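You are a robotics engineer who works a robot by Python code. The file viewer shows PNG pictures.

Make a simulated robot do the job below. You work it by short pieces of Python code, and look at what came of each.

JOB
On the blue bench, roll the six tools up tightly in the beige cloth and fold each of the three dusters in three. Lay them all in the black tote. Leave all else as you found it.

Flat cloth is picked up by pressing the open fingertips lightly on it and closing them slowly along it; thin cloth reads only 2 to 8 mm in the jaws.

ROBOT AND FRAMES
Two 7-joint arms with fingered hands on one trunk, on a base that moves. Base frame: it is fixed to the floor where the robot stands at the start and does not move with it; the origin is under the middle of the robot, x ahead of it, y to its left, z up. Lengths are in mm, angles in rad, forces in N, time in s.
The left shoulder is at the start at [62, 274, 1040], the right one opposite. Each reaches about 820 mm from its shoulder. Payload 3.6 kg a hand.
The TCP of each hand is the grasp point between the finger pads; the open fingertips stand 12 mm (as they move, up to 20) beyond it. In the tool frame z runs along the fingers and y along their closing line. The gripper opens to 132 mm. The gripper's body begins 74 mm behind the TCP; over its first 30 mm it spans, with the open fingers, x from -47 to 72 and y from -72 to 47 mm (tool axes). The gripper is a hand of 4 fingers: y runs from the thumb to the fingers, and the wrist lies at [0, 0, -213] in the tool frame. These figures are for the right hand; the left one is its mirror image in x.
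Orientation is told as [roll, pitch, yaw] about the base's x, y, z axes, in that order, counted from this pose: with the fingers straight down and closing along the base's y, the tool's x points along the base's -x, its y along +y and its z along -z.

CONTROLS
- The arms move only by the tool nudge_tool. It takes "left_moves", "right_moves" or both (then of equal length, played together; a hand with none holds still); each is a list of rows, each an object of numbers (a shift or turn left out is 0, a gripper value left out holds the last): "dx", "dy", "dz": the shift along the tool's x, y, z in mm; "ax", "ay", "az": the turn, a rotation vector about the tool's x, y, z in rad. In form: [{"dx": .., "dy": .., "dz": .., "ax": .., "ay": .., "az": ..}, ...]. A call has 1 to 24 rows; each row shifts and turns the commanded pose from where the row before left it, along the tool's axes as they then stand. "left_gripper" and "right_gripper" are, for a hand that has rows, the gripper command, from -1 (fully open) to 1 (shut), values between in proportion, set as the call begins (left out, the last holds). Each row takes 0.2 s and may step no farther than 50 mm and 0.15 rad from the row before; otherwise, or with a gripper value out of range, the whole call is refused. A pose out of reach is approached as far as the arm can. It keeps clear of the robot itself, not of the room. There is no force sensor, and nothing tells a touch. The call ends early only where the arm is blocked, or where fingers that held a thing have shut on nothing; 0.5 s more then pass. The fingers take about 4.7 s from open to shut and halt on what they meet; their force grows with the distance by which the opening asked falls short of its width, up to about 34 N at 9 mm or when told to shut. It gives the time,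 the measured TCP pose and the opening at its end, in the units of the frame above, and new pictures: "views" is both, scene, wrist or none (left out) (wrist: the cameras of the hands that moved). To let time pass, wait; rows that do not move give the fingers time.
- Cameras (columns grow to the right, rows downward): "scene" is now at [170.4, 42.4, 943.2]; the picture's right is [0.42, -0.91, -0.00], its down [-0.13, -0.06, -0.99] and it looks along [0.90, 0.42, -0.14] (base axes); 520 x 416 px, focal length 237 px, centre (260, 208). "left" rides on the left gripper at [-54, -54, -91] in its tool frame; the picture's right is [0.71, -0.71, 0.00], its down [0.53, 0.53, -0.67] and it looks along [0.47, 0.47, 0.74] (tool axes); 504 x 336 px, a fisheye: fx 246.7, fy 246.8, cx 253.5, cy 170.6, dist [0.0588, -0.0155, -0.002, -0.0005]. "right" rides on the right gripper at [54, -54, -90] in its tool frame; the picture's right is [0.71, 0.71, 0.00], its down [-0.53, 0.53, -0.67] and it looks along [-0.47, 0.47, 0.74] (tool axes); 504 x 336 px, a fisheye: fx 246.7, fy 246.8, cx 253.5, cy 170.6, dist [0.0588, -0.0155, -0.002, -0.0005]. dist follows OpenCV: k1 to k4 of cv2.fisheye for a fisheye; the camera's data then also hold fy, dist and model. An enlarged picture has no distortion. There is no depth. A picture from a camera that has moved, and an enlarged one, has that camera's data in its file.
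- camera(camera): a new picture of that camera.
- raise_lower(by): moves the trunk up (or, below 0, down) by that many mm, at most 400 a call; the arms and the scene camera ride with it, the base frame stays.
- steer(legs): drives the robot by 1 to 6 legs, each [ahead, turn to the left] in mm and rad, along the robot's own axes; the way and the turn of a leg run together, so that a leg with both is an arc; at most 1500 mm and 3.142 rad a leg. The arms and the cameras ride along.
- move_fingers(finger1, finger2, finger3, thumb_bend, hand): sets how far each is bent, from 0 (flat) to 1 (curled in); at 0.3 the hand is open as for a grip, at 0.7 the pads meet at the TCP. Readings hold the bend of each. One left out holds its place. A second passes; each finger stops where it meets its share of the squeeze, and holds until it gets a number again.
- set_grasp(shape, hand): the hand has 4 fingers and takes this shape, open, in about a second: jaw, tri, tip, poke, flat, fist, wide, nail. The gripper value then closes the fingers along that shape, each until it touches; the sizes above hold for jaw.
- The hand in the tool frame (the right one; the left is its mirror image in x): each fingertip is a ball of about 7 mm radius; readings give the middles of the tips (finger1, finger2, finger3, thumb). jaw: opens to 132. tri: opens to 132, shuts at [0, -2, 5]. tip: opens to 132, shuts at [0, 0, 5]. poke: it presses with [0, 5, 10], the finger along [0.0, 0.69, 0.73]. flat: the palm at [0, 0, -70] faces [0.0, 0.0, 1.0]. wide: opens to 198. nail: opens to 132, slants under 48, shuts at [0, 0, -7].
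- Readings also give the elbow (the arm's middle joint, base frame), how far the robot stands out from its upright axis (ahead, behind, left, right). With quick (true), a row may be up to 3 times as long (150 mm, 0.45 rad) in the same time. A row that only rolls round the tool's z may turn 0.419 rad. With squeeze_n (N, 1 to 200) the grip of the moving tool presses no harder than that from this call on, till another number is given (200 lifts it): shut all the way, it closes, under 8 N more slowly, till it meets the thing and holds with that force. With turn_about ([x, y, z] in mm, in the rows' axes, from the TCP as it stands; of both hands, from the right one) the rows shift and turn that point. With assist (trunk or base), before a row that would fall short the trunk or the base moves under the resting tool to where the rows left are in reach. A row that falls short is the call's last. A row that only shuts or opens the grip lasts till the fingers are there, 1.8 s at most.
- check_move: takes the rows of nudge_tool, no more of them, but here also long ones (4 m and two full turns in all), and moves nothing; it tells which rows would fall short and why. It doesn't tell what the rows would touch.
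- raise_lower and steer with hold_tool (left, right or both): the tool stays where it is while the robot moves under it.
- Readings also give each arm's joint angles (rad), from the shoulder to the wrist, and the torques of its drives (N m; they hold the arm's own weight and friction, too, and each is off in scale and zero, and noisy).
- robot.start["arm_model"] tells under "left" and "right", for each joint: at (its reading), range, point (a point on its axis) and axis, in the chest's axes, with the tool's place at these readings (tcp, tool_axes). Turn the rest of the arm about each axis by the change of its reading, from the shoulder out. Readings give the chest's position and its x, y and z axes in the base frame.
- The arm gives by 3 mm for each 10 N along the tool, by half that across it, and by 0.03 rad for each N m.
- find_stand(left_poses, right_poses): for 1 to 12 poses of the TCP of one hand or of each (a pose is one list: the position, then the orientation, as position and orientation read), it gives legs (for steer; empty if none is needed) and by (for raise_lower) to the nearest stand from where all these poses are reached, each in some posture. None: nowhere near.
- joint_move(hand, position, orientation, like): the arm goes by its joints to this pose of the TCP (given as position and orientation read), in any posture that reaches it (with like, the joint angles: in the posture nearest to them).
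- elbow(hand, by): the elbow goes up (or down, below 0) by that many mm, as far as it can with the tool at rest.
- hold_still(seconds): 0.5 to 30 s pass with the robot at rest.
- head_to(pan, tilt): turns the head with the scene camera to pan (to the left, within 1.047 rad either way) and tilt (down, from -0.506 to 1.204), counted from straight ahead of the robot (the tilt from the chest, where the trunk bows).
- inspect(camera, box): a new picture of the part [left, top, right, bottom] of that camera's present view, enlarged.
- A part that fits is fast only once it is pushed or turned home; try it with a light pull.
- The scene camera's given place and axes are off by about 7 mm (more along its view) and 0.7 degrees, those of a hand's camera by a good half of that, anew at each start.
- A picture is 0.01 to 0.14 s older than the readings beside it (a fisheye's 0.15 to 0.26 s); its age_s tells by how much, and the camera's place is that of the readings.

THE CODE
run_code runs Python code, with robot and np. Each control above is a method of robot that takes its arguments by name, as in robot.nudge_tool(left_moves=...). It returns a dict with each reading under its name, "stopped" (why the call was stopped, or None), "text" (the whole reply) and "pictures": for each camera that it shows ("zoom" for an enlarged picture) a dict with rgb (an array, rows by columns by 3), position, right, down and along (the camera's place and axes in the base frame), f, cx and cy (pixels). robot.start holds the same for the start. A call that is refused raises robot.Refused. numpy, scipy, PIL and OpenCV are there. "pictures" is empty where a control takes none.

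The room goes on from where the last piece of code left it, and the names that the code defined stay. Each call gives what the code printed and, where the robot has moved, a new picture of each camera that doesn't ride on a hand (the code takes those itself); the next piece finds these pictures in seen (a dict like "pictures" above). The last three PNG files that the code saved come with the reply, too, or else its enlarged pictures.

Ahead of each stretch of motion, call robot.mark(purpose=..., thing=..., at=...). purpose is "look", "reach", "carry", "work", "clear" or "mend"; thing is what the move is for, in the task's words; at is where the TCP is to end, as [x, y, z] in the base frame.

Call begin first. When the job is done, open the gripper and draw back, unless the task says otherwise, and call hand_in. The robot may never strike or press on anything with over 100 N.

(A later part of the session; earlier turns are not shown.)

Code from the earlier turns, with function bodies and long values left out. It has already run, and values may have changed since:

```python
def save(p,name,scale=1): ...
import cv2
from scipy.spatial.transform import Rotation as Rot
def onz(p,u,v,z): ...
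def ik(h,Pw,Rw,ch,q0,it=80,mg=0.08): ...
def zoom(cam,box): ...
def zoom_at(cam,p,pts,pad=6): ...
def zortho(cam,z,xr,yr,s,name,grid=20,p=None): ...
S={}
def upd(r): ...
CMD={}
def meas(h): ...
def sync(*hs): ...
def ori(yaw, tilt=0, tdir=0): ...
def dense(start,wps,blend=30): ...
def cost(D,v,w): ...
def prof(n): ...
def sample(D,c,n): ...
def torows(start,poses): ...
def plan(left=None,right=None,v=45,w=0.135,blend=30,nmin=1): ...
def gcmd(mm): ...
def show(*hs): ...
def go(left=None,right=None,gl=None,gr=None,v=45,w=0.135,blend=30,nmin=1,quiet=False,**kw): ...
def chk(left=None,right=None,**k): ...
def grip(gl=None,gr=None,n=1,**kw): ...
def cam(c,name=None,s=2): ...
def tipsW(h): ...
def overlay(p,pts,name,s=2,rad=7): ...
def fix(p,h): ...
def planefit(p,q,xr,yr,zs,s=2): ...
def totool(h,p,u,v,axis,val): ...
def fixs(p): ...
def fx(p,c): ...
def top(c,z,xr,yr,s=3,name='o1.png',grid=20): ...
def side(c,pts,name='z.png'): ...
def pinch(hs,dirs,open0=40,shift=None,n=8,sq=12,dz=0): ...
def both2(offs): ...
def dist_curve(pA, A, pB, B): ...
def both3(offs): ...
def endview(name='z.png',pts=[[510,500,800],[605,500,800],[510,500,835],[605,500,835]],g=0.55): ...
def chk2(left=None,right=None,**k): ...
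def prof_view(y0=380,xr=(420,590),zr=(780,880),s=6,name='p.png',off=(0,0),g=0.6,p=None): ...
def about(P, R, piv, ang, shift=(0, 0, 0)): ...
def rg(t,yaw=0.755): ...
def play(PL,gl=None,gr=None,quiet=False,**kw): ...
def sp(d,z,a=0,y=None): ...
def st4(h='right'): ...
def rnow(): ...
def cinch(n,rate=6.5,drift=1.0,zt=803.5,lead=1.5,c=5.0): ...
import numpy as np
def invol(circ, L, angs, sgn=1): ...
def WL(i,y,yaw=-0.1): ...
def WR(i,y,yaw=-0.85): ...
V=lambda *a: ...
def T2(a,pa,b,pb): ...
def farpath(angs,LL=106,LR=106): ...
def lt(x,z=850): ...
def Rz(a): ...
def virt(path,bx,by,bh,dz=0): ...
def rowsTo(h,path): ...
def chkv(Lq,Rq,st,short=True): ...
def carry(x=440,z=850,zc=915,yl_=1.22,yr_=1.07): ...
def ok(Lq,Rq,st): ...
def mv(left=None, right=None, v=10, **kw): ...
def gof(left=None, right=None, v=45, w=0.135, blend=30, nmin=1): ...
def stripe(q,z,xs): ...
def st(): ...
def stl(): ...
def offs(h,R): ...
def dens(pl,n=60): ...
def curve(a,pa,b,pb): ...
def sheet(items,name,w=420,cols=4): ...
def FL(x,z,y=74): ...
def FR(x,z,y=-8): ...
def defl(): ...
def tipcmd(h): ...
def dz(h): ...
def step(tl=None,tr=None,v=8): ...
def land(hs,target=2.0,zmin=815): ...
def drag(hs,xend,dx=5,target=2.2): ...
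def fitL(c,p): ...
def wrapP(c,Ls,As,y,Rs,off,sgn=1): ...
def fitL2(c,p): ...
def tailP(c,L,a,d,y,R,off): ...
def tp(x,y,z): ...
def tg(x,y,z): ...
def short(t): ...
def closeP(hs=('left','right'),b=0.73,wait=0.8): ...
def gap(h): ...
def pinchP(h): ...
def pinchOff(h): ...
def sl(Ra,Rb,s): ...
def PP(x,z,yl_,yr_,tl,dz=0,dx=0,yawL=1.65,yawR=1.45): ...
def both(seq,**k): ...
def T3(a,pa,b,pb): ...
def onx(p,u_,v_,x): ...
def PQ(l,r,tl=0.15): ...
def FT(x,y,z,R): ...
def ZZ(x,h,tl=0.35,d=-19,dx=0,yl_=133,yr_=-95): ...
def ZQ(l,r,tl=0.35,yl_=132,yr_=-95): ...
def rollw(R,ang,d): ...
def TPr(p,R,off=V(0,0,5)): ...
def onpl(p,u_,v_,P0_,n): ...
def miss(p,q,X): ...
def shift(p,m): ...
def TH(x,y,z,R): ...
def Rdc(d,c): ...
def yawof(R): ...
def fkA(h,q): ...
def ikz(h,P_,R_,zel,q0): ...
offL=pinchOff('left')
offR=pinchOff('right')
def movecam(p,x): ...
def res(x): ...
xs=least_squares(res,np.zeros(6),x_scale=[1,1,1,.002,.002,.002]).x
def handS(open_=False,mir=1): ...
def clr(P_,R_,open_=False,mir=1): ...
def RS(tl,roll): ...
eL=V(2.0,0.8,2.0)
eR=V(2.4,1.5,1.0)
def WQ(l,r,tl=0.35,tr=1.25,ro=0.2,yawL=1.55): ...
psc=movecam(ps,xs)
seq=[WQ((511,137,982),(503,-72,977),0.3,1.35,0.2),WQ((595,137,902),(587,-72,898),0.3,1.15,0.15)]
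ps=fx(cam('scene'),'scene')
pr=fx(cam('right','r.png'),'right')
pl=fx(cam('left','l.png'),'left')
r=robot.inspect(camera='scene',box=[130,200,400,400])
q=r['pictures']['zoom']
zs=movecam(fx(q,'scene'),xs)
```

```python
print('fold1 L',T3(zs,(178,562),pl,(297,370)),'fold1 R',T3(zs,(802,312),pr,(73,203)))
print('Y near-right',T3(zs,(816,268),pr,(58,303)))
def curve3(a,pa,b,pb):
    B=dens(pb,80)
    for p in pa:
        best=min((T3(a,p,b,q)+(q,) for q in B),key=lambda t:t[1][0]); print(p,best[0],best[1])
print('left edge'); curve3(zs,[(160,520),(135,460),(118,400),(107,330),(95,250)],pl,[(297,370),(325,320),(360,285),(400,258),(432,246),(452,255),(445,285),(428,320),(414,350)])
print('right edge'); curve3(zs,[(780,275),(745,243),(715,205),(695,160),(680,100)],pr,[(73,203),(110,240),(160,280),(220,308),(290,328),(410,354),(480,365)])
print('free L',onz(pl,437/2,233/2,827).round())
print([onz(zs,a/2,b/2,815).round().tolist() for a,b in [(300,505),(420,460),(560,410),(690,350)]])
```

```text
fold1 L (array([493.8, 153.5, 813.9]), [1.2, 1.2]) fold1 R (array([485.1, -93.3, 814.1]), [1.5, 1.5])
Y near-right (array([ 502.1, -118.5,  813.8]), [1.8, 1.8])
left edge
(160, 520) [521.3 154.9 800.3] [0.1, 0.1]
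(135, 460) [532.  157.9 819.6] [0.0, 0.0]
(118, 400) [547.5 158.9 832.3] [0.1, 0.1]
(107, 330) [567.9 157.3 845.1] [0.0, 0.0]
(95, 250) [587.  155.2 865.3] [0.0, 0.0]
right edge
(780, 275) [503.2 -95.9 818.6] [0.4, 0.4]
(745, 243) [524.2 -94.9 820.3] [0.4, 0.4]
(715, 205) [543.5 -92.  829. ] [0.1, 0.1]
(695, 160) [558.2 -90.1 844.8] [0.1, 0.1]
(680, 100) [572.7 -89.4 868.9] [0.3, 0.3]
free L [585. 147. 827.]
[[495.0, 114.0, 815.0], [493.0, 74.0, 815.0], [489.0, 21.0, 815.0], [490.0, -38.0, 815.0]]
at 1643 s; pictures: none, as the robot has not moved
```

```python
from scipy.optimize import minimize
def twb(R_,slope):
    cb=V(np.cos(slope),0,-np.sin(slope)); n0=V(np.sin(slope),0,np.cos(slope))
    n1=R_[:,1]; ax=np.cross(n1,n0); be=np.arctan2(np.linalg.norm(ax),n1@n0)
    Q=Rot.from_rotvec(ax/max(np.linalg.norm(ax),1e-9)*be).as_matrix()
    c1=Q@(R_@V(-0.99,0,-0.12))
    return np.arctan2(np.cross(cb,c1)@n0,cb@c1),be
def clrf(P_,R_,open_=False):
    A_=handS(open_,1); W_=P_+A_[:,:3]@R_.T
    d1=np.hypot(np.maximum(W_[:,1]+139,0),np.maximum(W_[:,2]-857,0))-A_[:,3]
    d2=np.hypot(np.maximum(614-W_[:,0],0),np.maximum(W_[:,2]-857,0))-A_[:,3]
    return min(d1.min(),d2.min())
print('now',np.round(twb(meas('right')[1],1.95),2),'hang',np.round(twb(RS(1.35,0.15),1.57),2),'hang0',np.round(twb(RS(1.25,0),1.57),2))
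x0=np.array([-1.42,1.15,1.57]); OR=[]
for (x,z,slp,op) in [(582,885,1.8,0),(565,877,1.45,0),(540,867,1.05,0),(516,857,0.7,1)]:
    def f(o):
        R_=ori(*o); t_,b_=twb(R_,slp); c_=clrf(V(x,-72,z)-R_@offR,R_,op)
        return 2*t_**2+0.7*b_**2+0.02*max(0,8-c_)**2+0.1*np.sum((o-x0)**2)
    o=minimize(f,x0,method='Nelder-Mead').x; R_=ori(*o); x0=o; OR.append(o)
    print((x,z),o.round(2),np.round(twb(R_,slp),2),round(clrf(V(x,-72,z)-R_@offR,R_,op),1),(V(x,-72,z)+R_@V(0,0,-217)).round())
```

```text
now [-0.55  0.52] hang [-0.34  0.15] hang0 [-0.44  0.  ]
(582, 885) [-2.22  1.25  1.38] [-0.36  0.38] 7.4 [ 544. -274.  954.]
(565, 877) [-1.97  1.09  1.4 ] [-0.6   0.42] 6.9 [ 532. -262.  977.]
(540, 867) [-0.8   1.02  1.76] [-0.5   0.45] 7.0 [ 574. -253.  981.]
(516, 857) [-0.7   0.92  2.27] [-0.35  0.99] 7.1 [ 627. -204.  989.]
at 1643 s; pictures: none, as the robot has not moved
```

```python
def WO(l,r,o,tl=0.3,yawL=1.55):
    Ra=ori(yawL,tl,0); Rb=ori(*o)
    return (V(*l)-Ra@offL-eL,Ra),(V(*r)-Rb@offR-eR,Rb)
spec=[((590,137,889),(582,-72,886),(-1.42,1.08,1.6),0.3,1.8),((572,137,880),(565,-72,877),(-1.17,0.98,1.7),0.3,1.45),((547,137,867),(540,-72,867),(-0.87,0.92,1.92),0.3,1.05),((521,137,853),(516,-72,857),(-0.65,0.86,2.2),0.3,0.7)]
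seq=[WO(*s_[:4]) for s_ in spec]
for s_,w_ in zip(spec,seq): print(np.round(twb(w_[1][1],s_[4]),2),round(clrf(w_[1][0]+eR,w_[1][1]),1),round(clrf(w_[1][0]+eR,w_[1][1],True),1),clr(w_[0][0]+eL,w_[0][1],mir=-1))
print(chk2([s_[0] for s_ in seq],[s_[1] for s_ in seq],v=14,w=0.11,blend=8))
robot.mark(purpose='work',thing='white duster',at=[521,137,853])
both(seq,v=14,w=0.11,blend=8)
print(pinchP('left').round(1),pinchP('right').round(1),gap('left'),gap('right'),S['right_elbow'])
ps=fx(cam('scene'),'scene'); pr=fx(cam('right','r.png'),'right'); pl=fx(cam('left','l.png'),'left')
r=robot.inspect(camera='scene',box=[130,185,400,385]); q=r['pictures']['zoom']; save(q,'z.png',2); zs=movecam(fx(q,'scene'),xs)
```

```text
[-0.62  0.35] 14.2 14.2 ([241.0, 42.0, 30.0], 877.0)
[-0.68  0.3 ] 12.7 12.7 ([238.0, 38.0, 36.0], 868.0)
[-0.57  0.57] 11.1 11.1 ([235.0, 34.0, 50.0], 855.0)
[-0.38  0.93] 9.6 4.6 ([233.0, 33.0, 69.0], 841.0)
every row is in reach
[521.5 137.5 852.7] [516.7 -72.3 856.7] 11.8 11.0 [340.0, -295.1, 1048.1]
at 1646 s; pictures: scene, r.png, l.png, z.png
```

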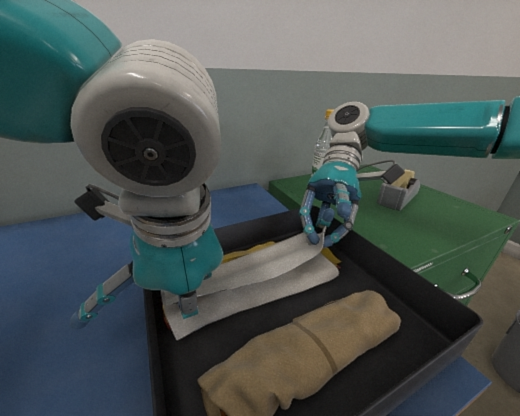

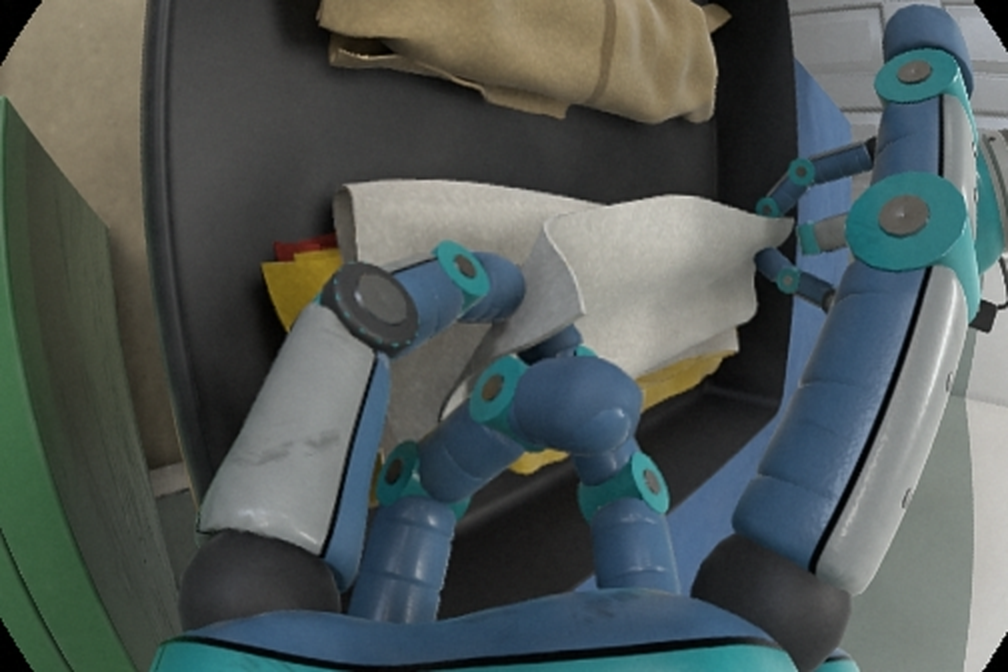

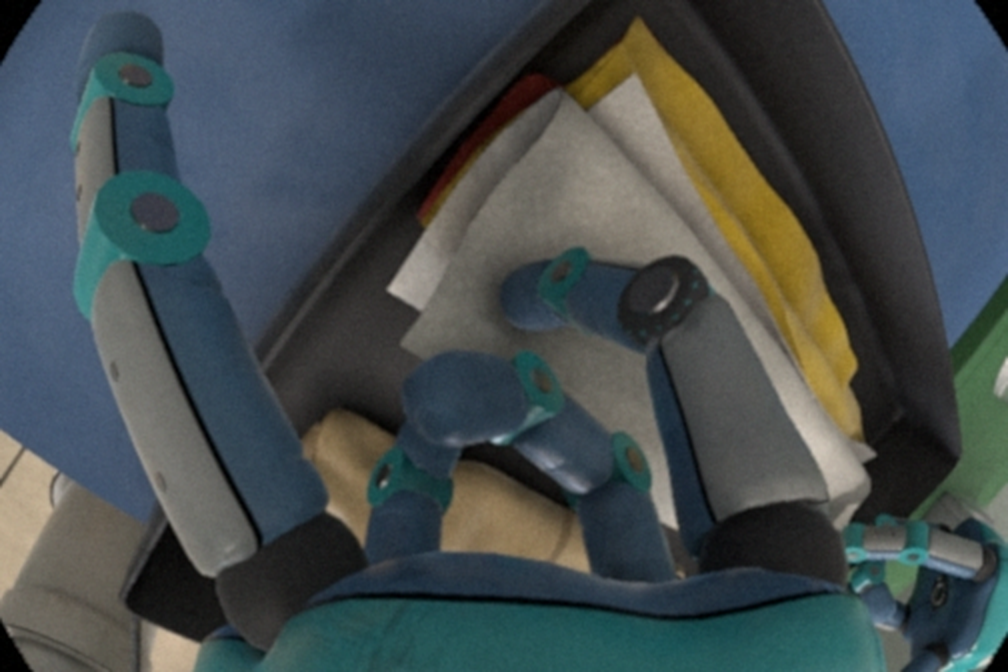

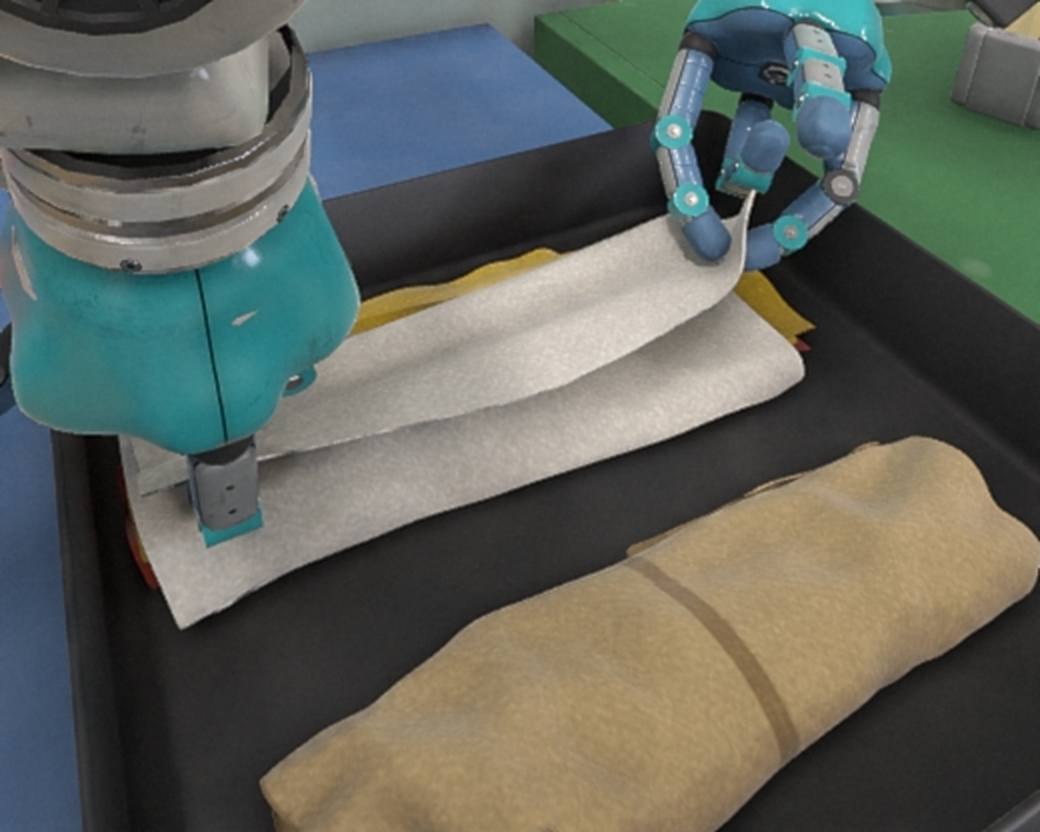

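```python
print('far fold L',onz(pl,562/2,89/2,832).round(),onz(pl,562/2,89/2,837).round(),'mid',onz(pl,700/2,235/2,836).round(),'free L',onz(pl,634/2,73/2,827).round(),'fold1 L',onz(pl,388/2,290/2,814).round())
print('far fold R',T3(pl,(870,490),pr,(440,420)),onz(pl,870/2,490/2,832).round(),'free R',onz(pl,877/2,456/2,823).round())
print('far fold L tri',T3(pl,(562,89),pr,(755,316)),'free L tri',T3(pl,(634,73),pr,(738,351)))
print('top hem'); curve3(zs,[(330,443),(440,415),(550,388),(650,340),(720,300)],pr,[(790,222),(740,208),(690,196),(640,198),(600,205),(560,213),(545,228),(570,265),(583,313)])
```

```text
far fold L [571. 161. 832.] [570. 162. 837.] mid [571. 101. 836.] free L [590. 148. 827.] fold1 L [494. 156. 814.]
far fold R (array([554.8, -89.2, 849. ]), [10.9, 10.9]) [ 569. -148.  832.] free R [ 587. -136.  823.]
far fold L tri (array([566.9, 161.7, 833.2]), [3.6, 3.6]) free L tri (array([587.3, 148.8, 828.1]), [2.3, 2.3])
top hem
(330, 443) [497.5  99.8 859.8] [0.4, 0.4]
(440, 415) [493.7  65.  859. ] [0.1, 0.1]
(550, 388) [526.    2.9 812.8] [0.0, 0.0]
(650, 340) [509.4 -30.9 837.5] [0.1, 0.1]
(720, 300) [492.  -46.2 864.8] [0.1, 0.1]
at 1646 s; pictures: none, as the robot has not moved
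```

```python
robot.mark(purpose='clear',thing='white duster',at=[492,137,862])
upd(robot.move_fingers(finger2=0.61,thumb_bend=0.6,hand='left'))
upd(robot.move_fingers(finger2=0.6,thumb_bend=0.63,hand='right'))
PL0,RL0=CMD['left']; PR0,RR0=CMD['right']
seq=[((PL0+V(-14,0,1),RL0),(PR0+V(-13,0,4),RR0)),((PL0+V(-30,0,10),RL0),(PR0+V(-28,0,14),RR0))]
both(seq,v=14,blend=6)
print(gap('left'),gap('right'),tipsW('left')[[1,3]].round(),tipsW('right')[[1,3]].round())
pr=fx(cam('right','r.png'),'right'); pl=fx(cam('left','l.png'),'left')
r=robot.inspect(camera='scene',box=[130,185,400,385]); q=r['pictures']['zoom']; save(q,'z.png',2); zs=movecam(fx(q,'scene'),xs)
```

```text
43.6 35.7 [[474. 138. 856.]
 [515. 137. 870.]] [[503. -55. 874.]
 [481. -83. 871.]]
at 1650 s; pictures: scene, r.png, l.png, z.png
```

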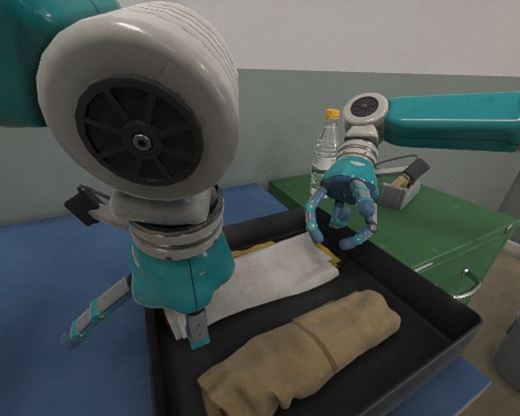

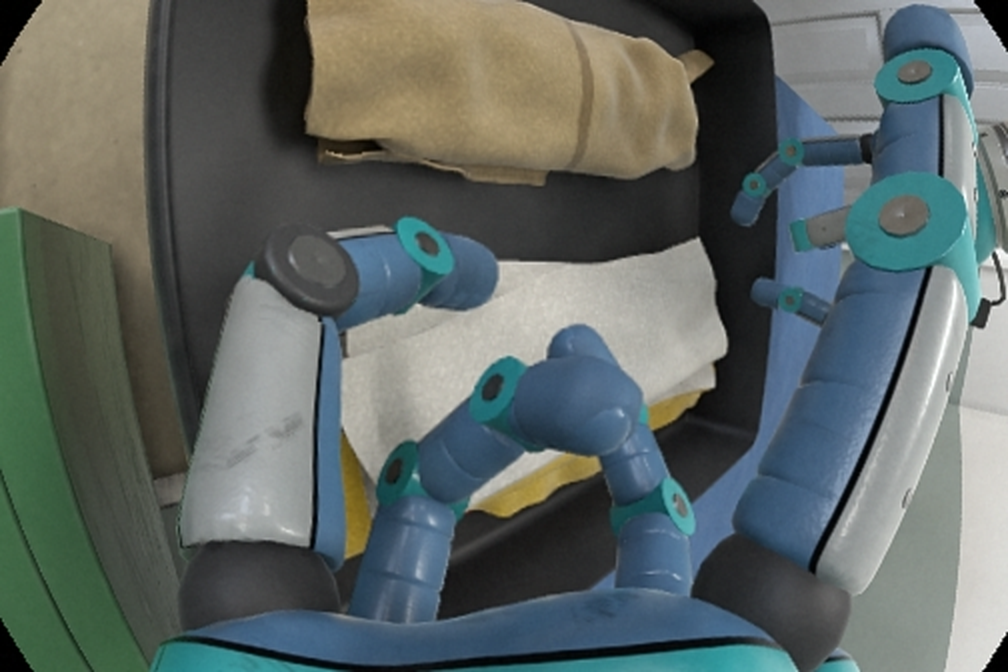

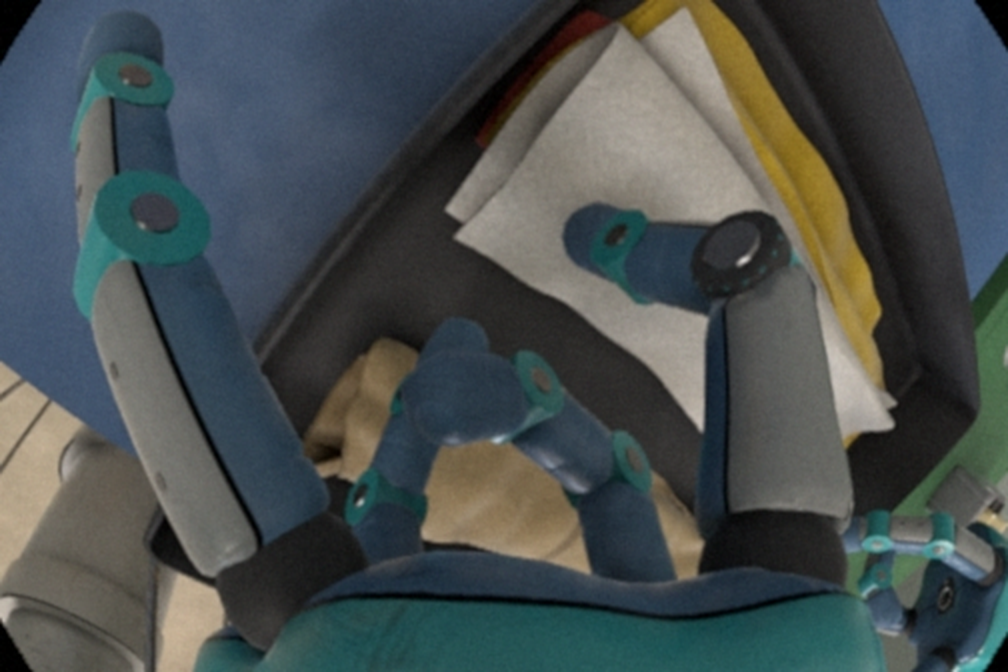

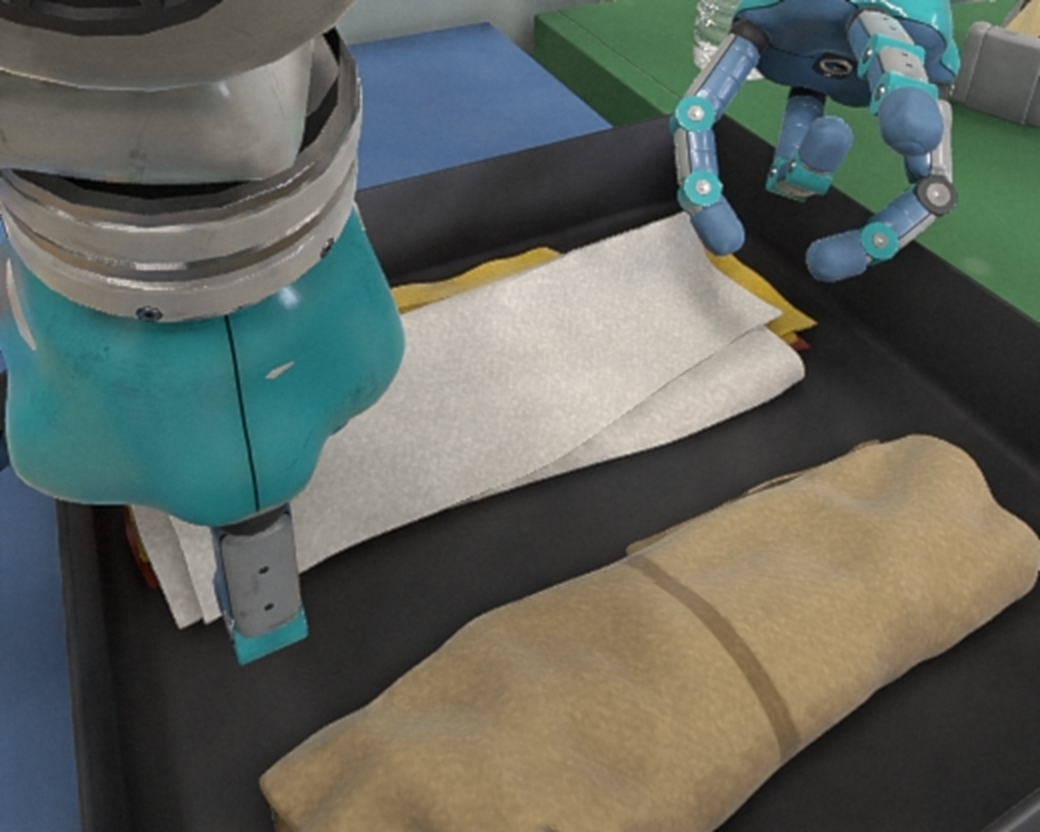

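```python
robot.mark(purpose='clear',thing='white duster',at=[480,270,1020])
PL0,RL0=CMD['left']; PR0,RR0=CMD['right']
RRf=ori(-0.65,0.55,1.9)
seqL=[(PL0+V(0,5,70),RL0),(V(480,270,1020),RL0)]; seqR=[(PR0+V(0,0,70),RR0),(V(480,-170,1020),RRf)]
t=chk2(seqL,seqR); print(t)
if t.startswith('every'):
    go(seqL[:1],seqR[:1],quiet=True) if False else None
    PL_=plan(seqL,seqR,40,0.135,40,1); n_=len(PL_['left']); k_=next(i for i in range(n_) if PL_['left'][i][0][2]>925)+1
    print(n_,k_)
    gof(seqL,seqR,v=40,blend=40)
    upd(robot.move_fingers(finger1=0.3,finger2=0.3,finger3=0.3,thumb_bend=0.3,hand='left'))
    upd(robot.move_fingers(finger1=0.3,finger2=0.3,finger3=0.3,thumb_bend=0.3,hand='right'))
    upd(robot.hold_still(seconds=2.0))
    print(S['left_bend'],S['right_bend'])
    pr=fx(cam('right','r.png'),'right'); pl=fx(cam('left','l.png'),'left')
    r=robot.inspect(camera='scene',box=[125,190,490,416]); q=r['pictures']['zoom']; save(q,'z.png',2); zs=movecam(fx(q,'scene'),xs)
```

```text
every row is in reach
7 3
[0.3, 0.3, 0.38, 0.31] [0.3, 0.3, 0.5, 0.3]
at 1656 s; pictures: scene, r.png, l.png, z.png
```

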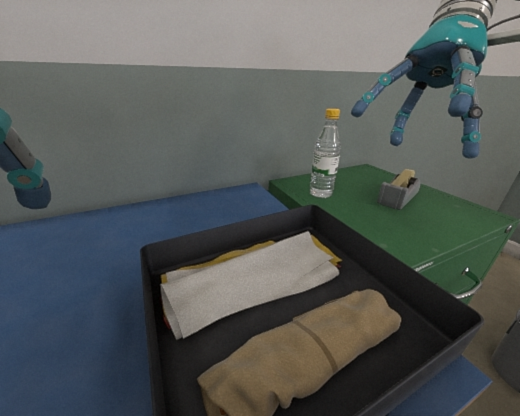

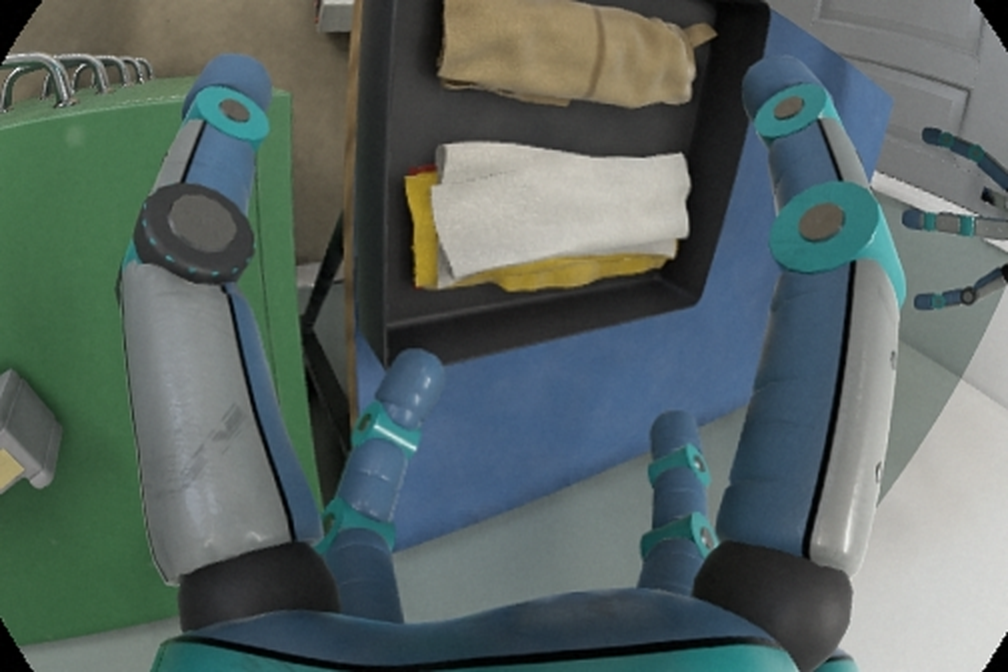

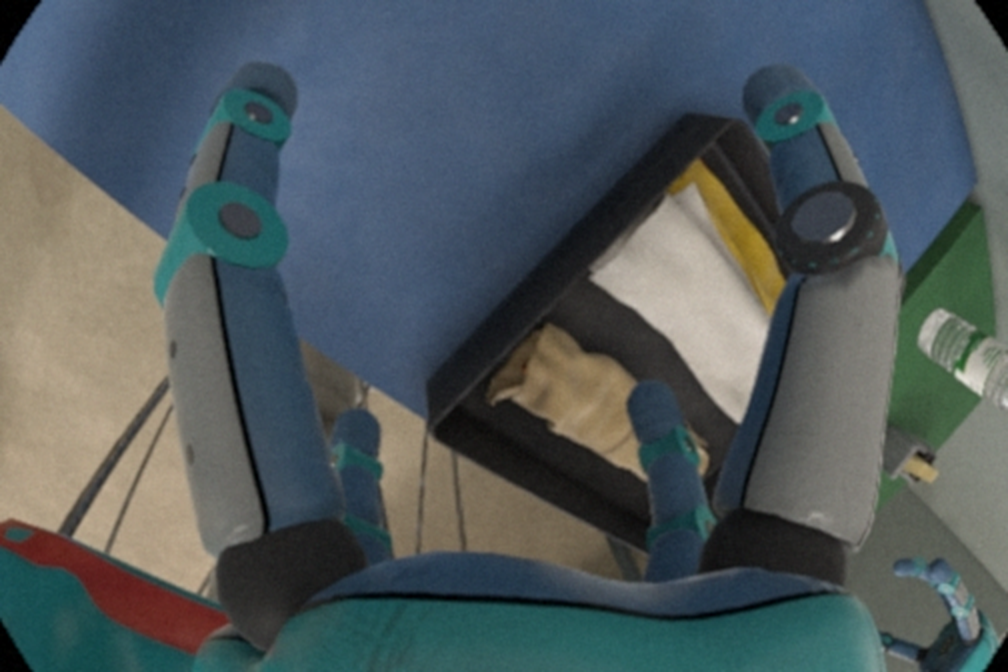

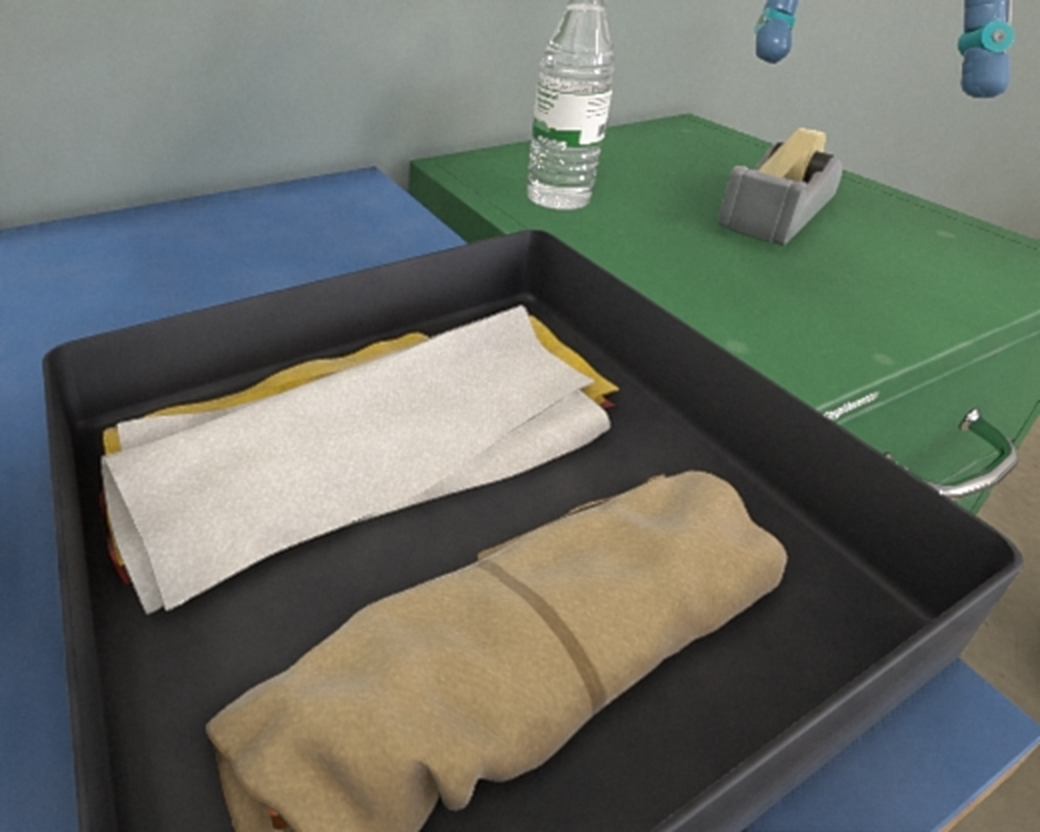

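```python
r=robot.inspect(camera='left',box=[230,145,330,245]); q=r['pictures']['zoom']; save(q,'zl.png',2); zl=fx(q,'left')
r=robot.inspect(camera='right',box=[200,0,370,150]); q=r['pictures']['zoom']; save(q,'zr.png',2); zr=fx(q,'right')
robot.mark(purpose='look',thing='tool roll in the tote',at=[480,270,1020])
r=robot.head_to(pan=-0.55,tilt=0.85); upd(r)
ps=fx(cam('scene'),'scene')
q=side('scene',[[360,-120,805],[360,170,805],[480,-120,850],[480,170,850]],'z.png'); zs=q
```

```text
at 1657 s; pictures: scene, zl.png, zr.png, z.png
```

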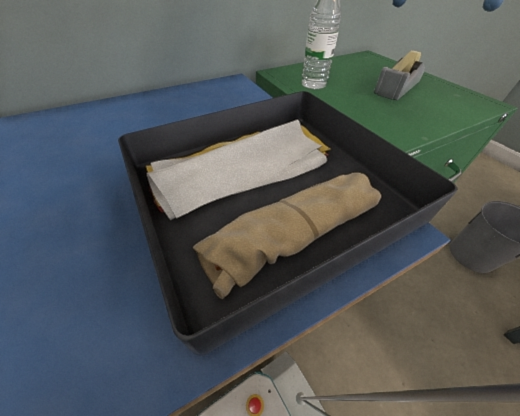

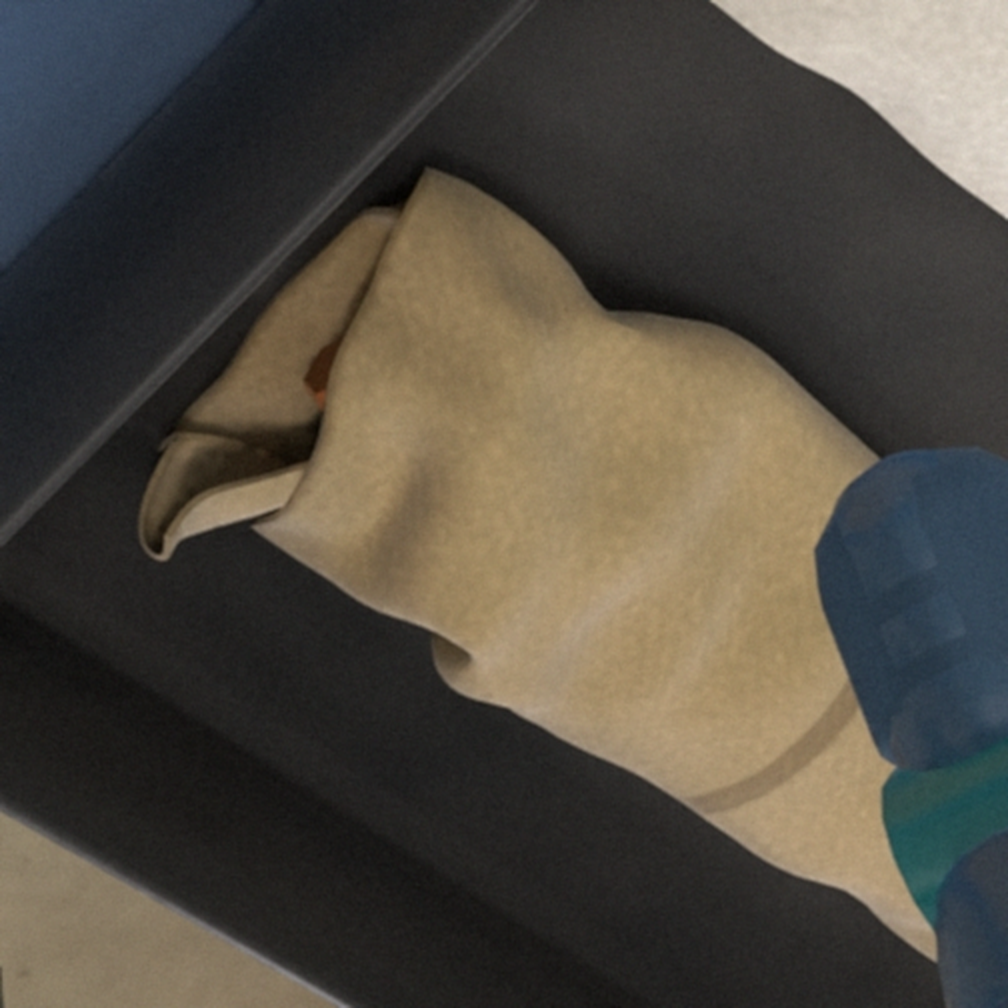

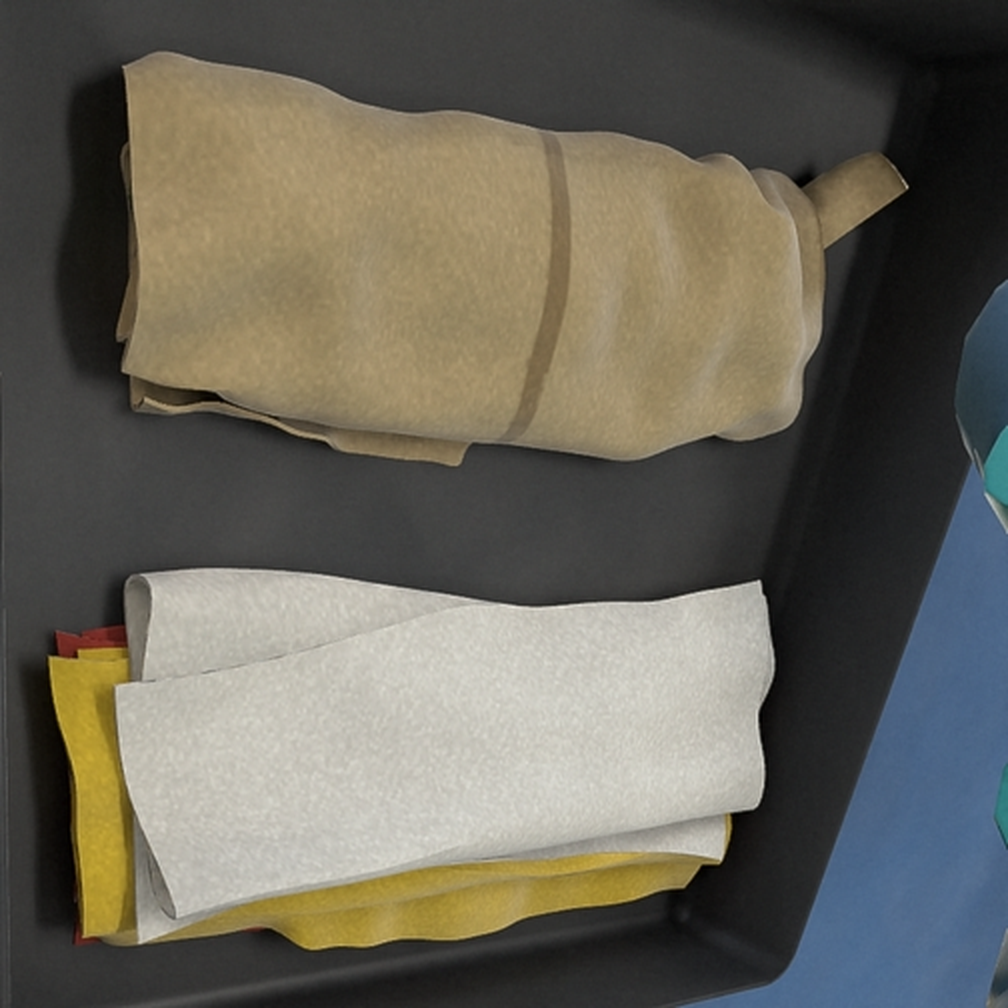

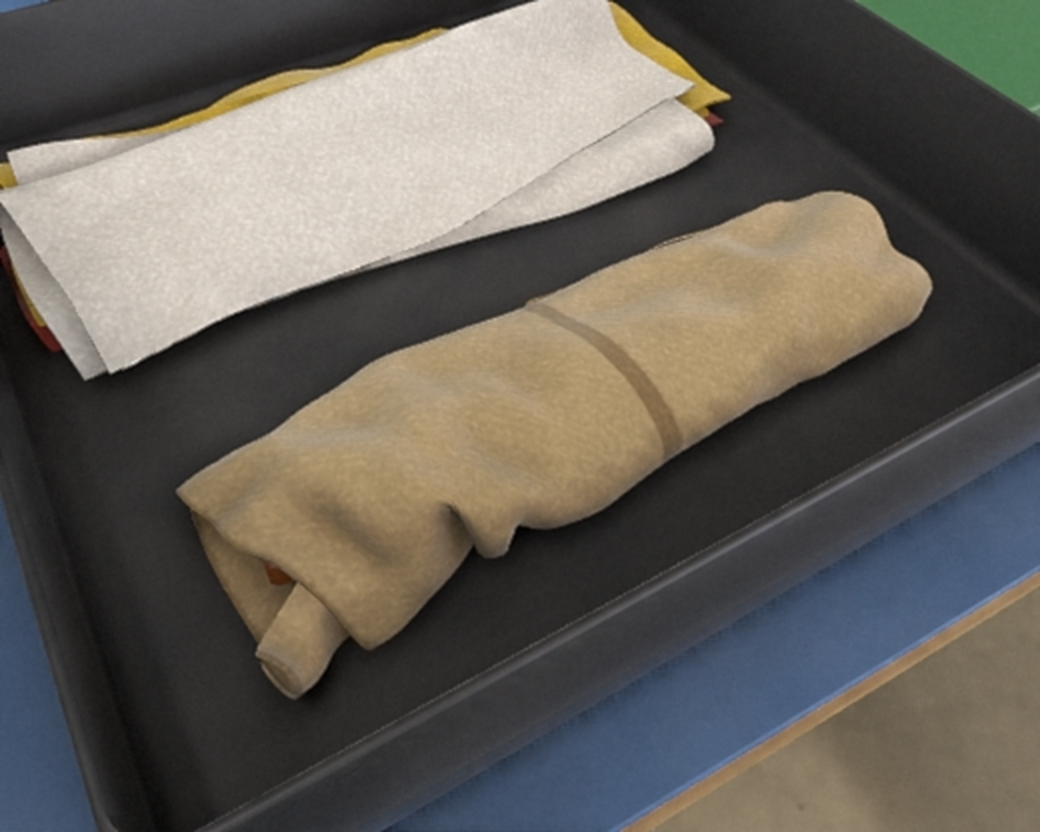

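```python
for nm,px,z in [('fold1 R',(135,575),816),('top hem R',(116,685),822),('far fold R',(172,918),835),('free R',(140,942),824),('top hem L',(762,580),816),('far fold L',(760,808),833),('free L',(724,862),827),('roll near',(400,112),825),('roll far',(400,435),825)]:
    print(nm,onz(zr,px[0]/2,px[1]/2,z).round())
a=robot.camera(camera='scene')['pictures']['scene']['rgb'].astype(float)
upd(robot.hold_still(seconds=3))
b=robot.camera(camera='scene')['pictures']['scene']['rgb'].astype(float)
d=cv2.GaussianBlur(np.abs(a-b).mean(2),(0,0),2); print('max change',d[110:310,130:400].max().round(1))
print(S['left_bend'],S['right_bend'],meas('left')[0],meas('right')[0])
```

```text
fold1 R [482. -95. 816.]
top hem R [ 507. -103.  822.]
far fold R [568. -91. 835.]
free R [580. -96. 824.]
top hem L [486. 141. 816.]
far fold L [564. 154. 833.]
free L [587. 150. 827.]
roll near [383. -36. 825.]
roll far [447. -26. 825.]
max change 6.3
[0.3, 0.3, 0.3, 0.31] [0.3, 0.3, 0.3, 0.3] [ 482.   270.8 1021.9] [ 483.  -168.2 1020.8]
at 1660 s; pictures: scene
```

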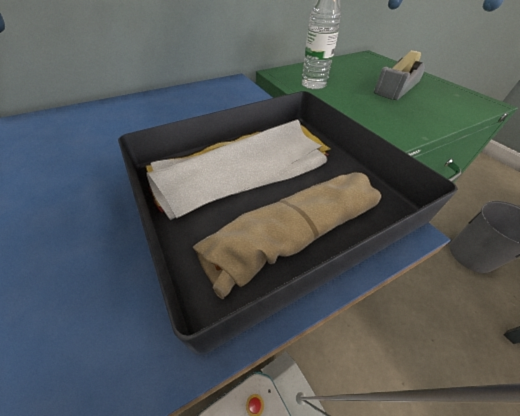

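Request:
hand_in()

```text
Handed in.
```

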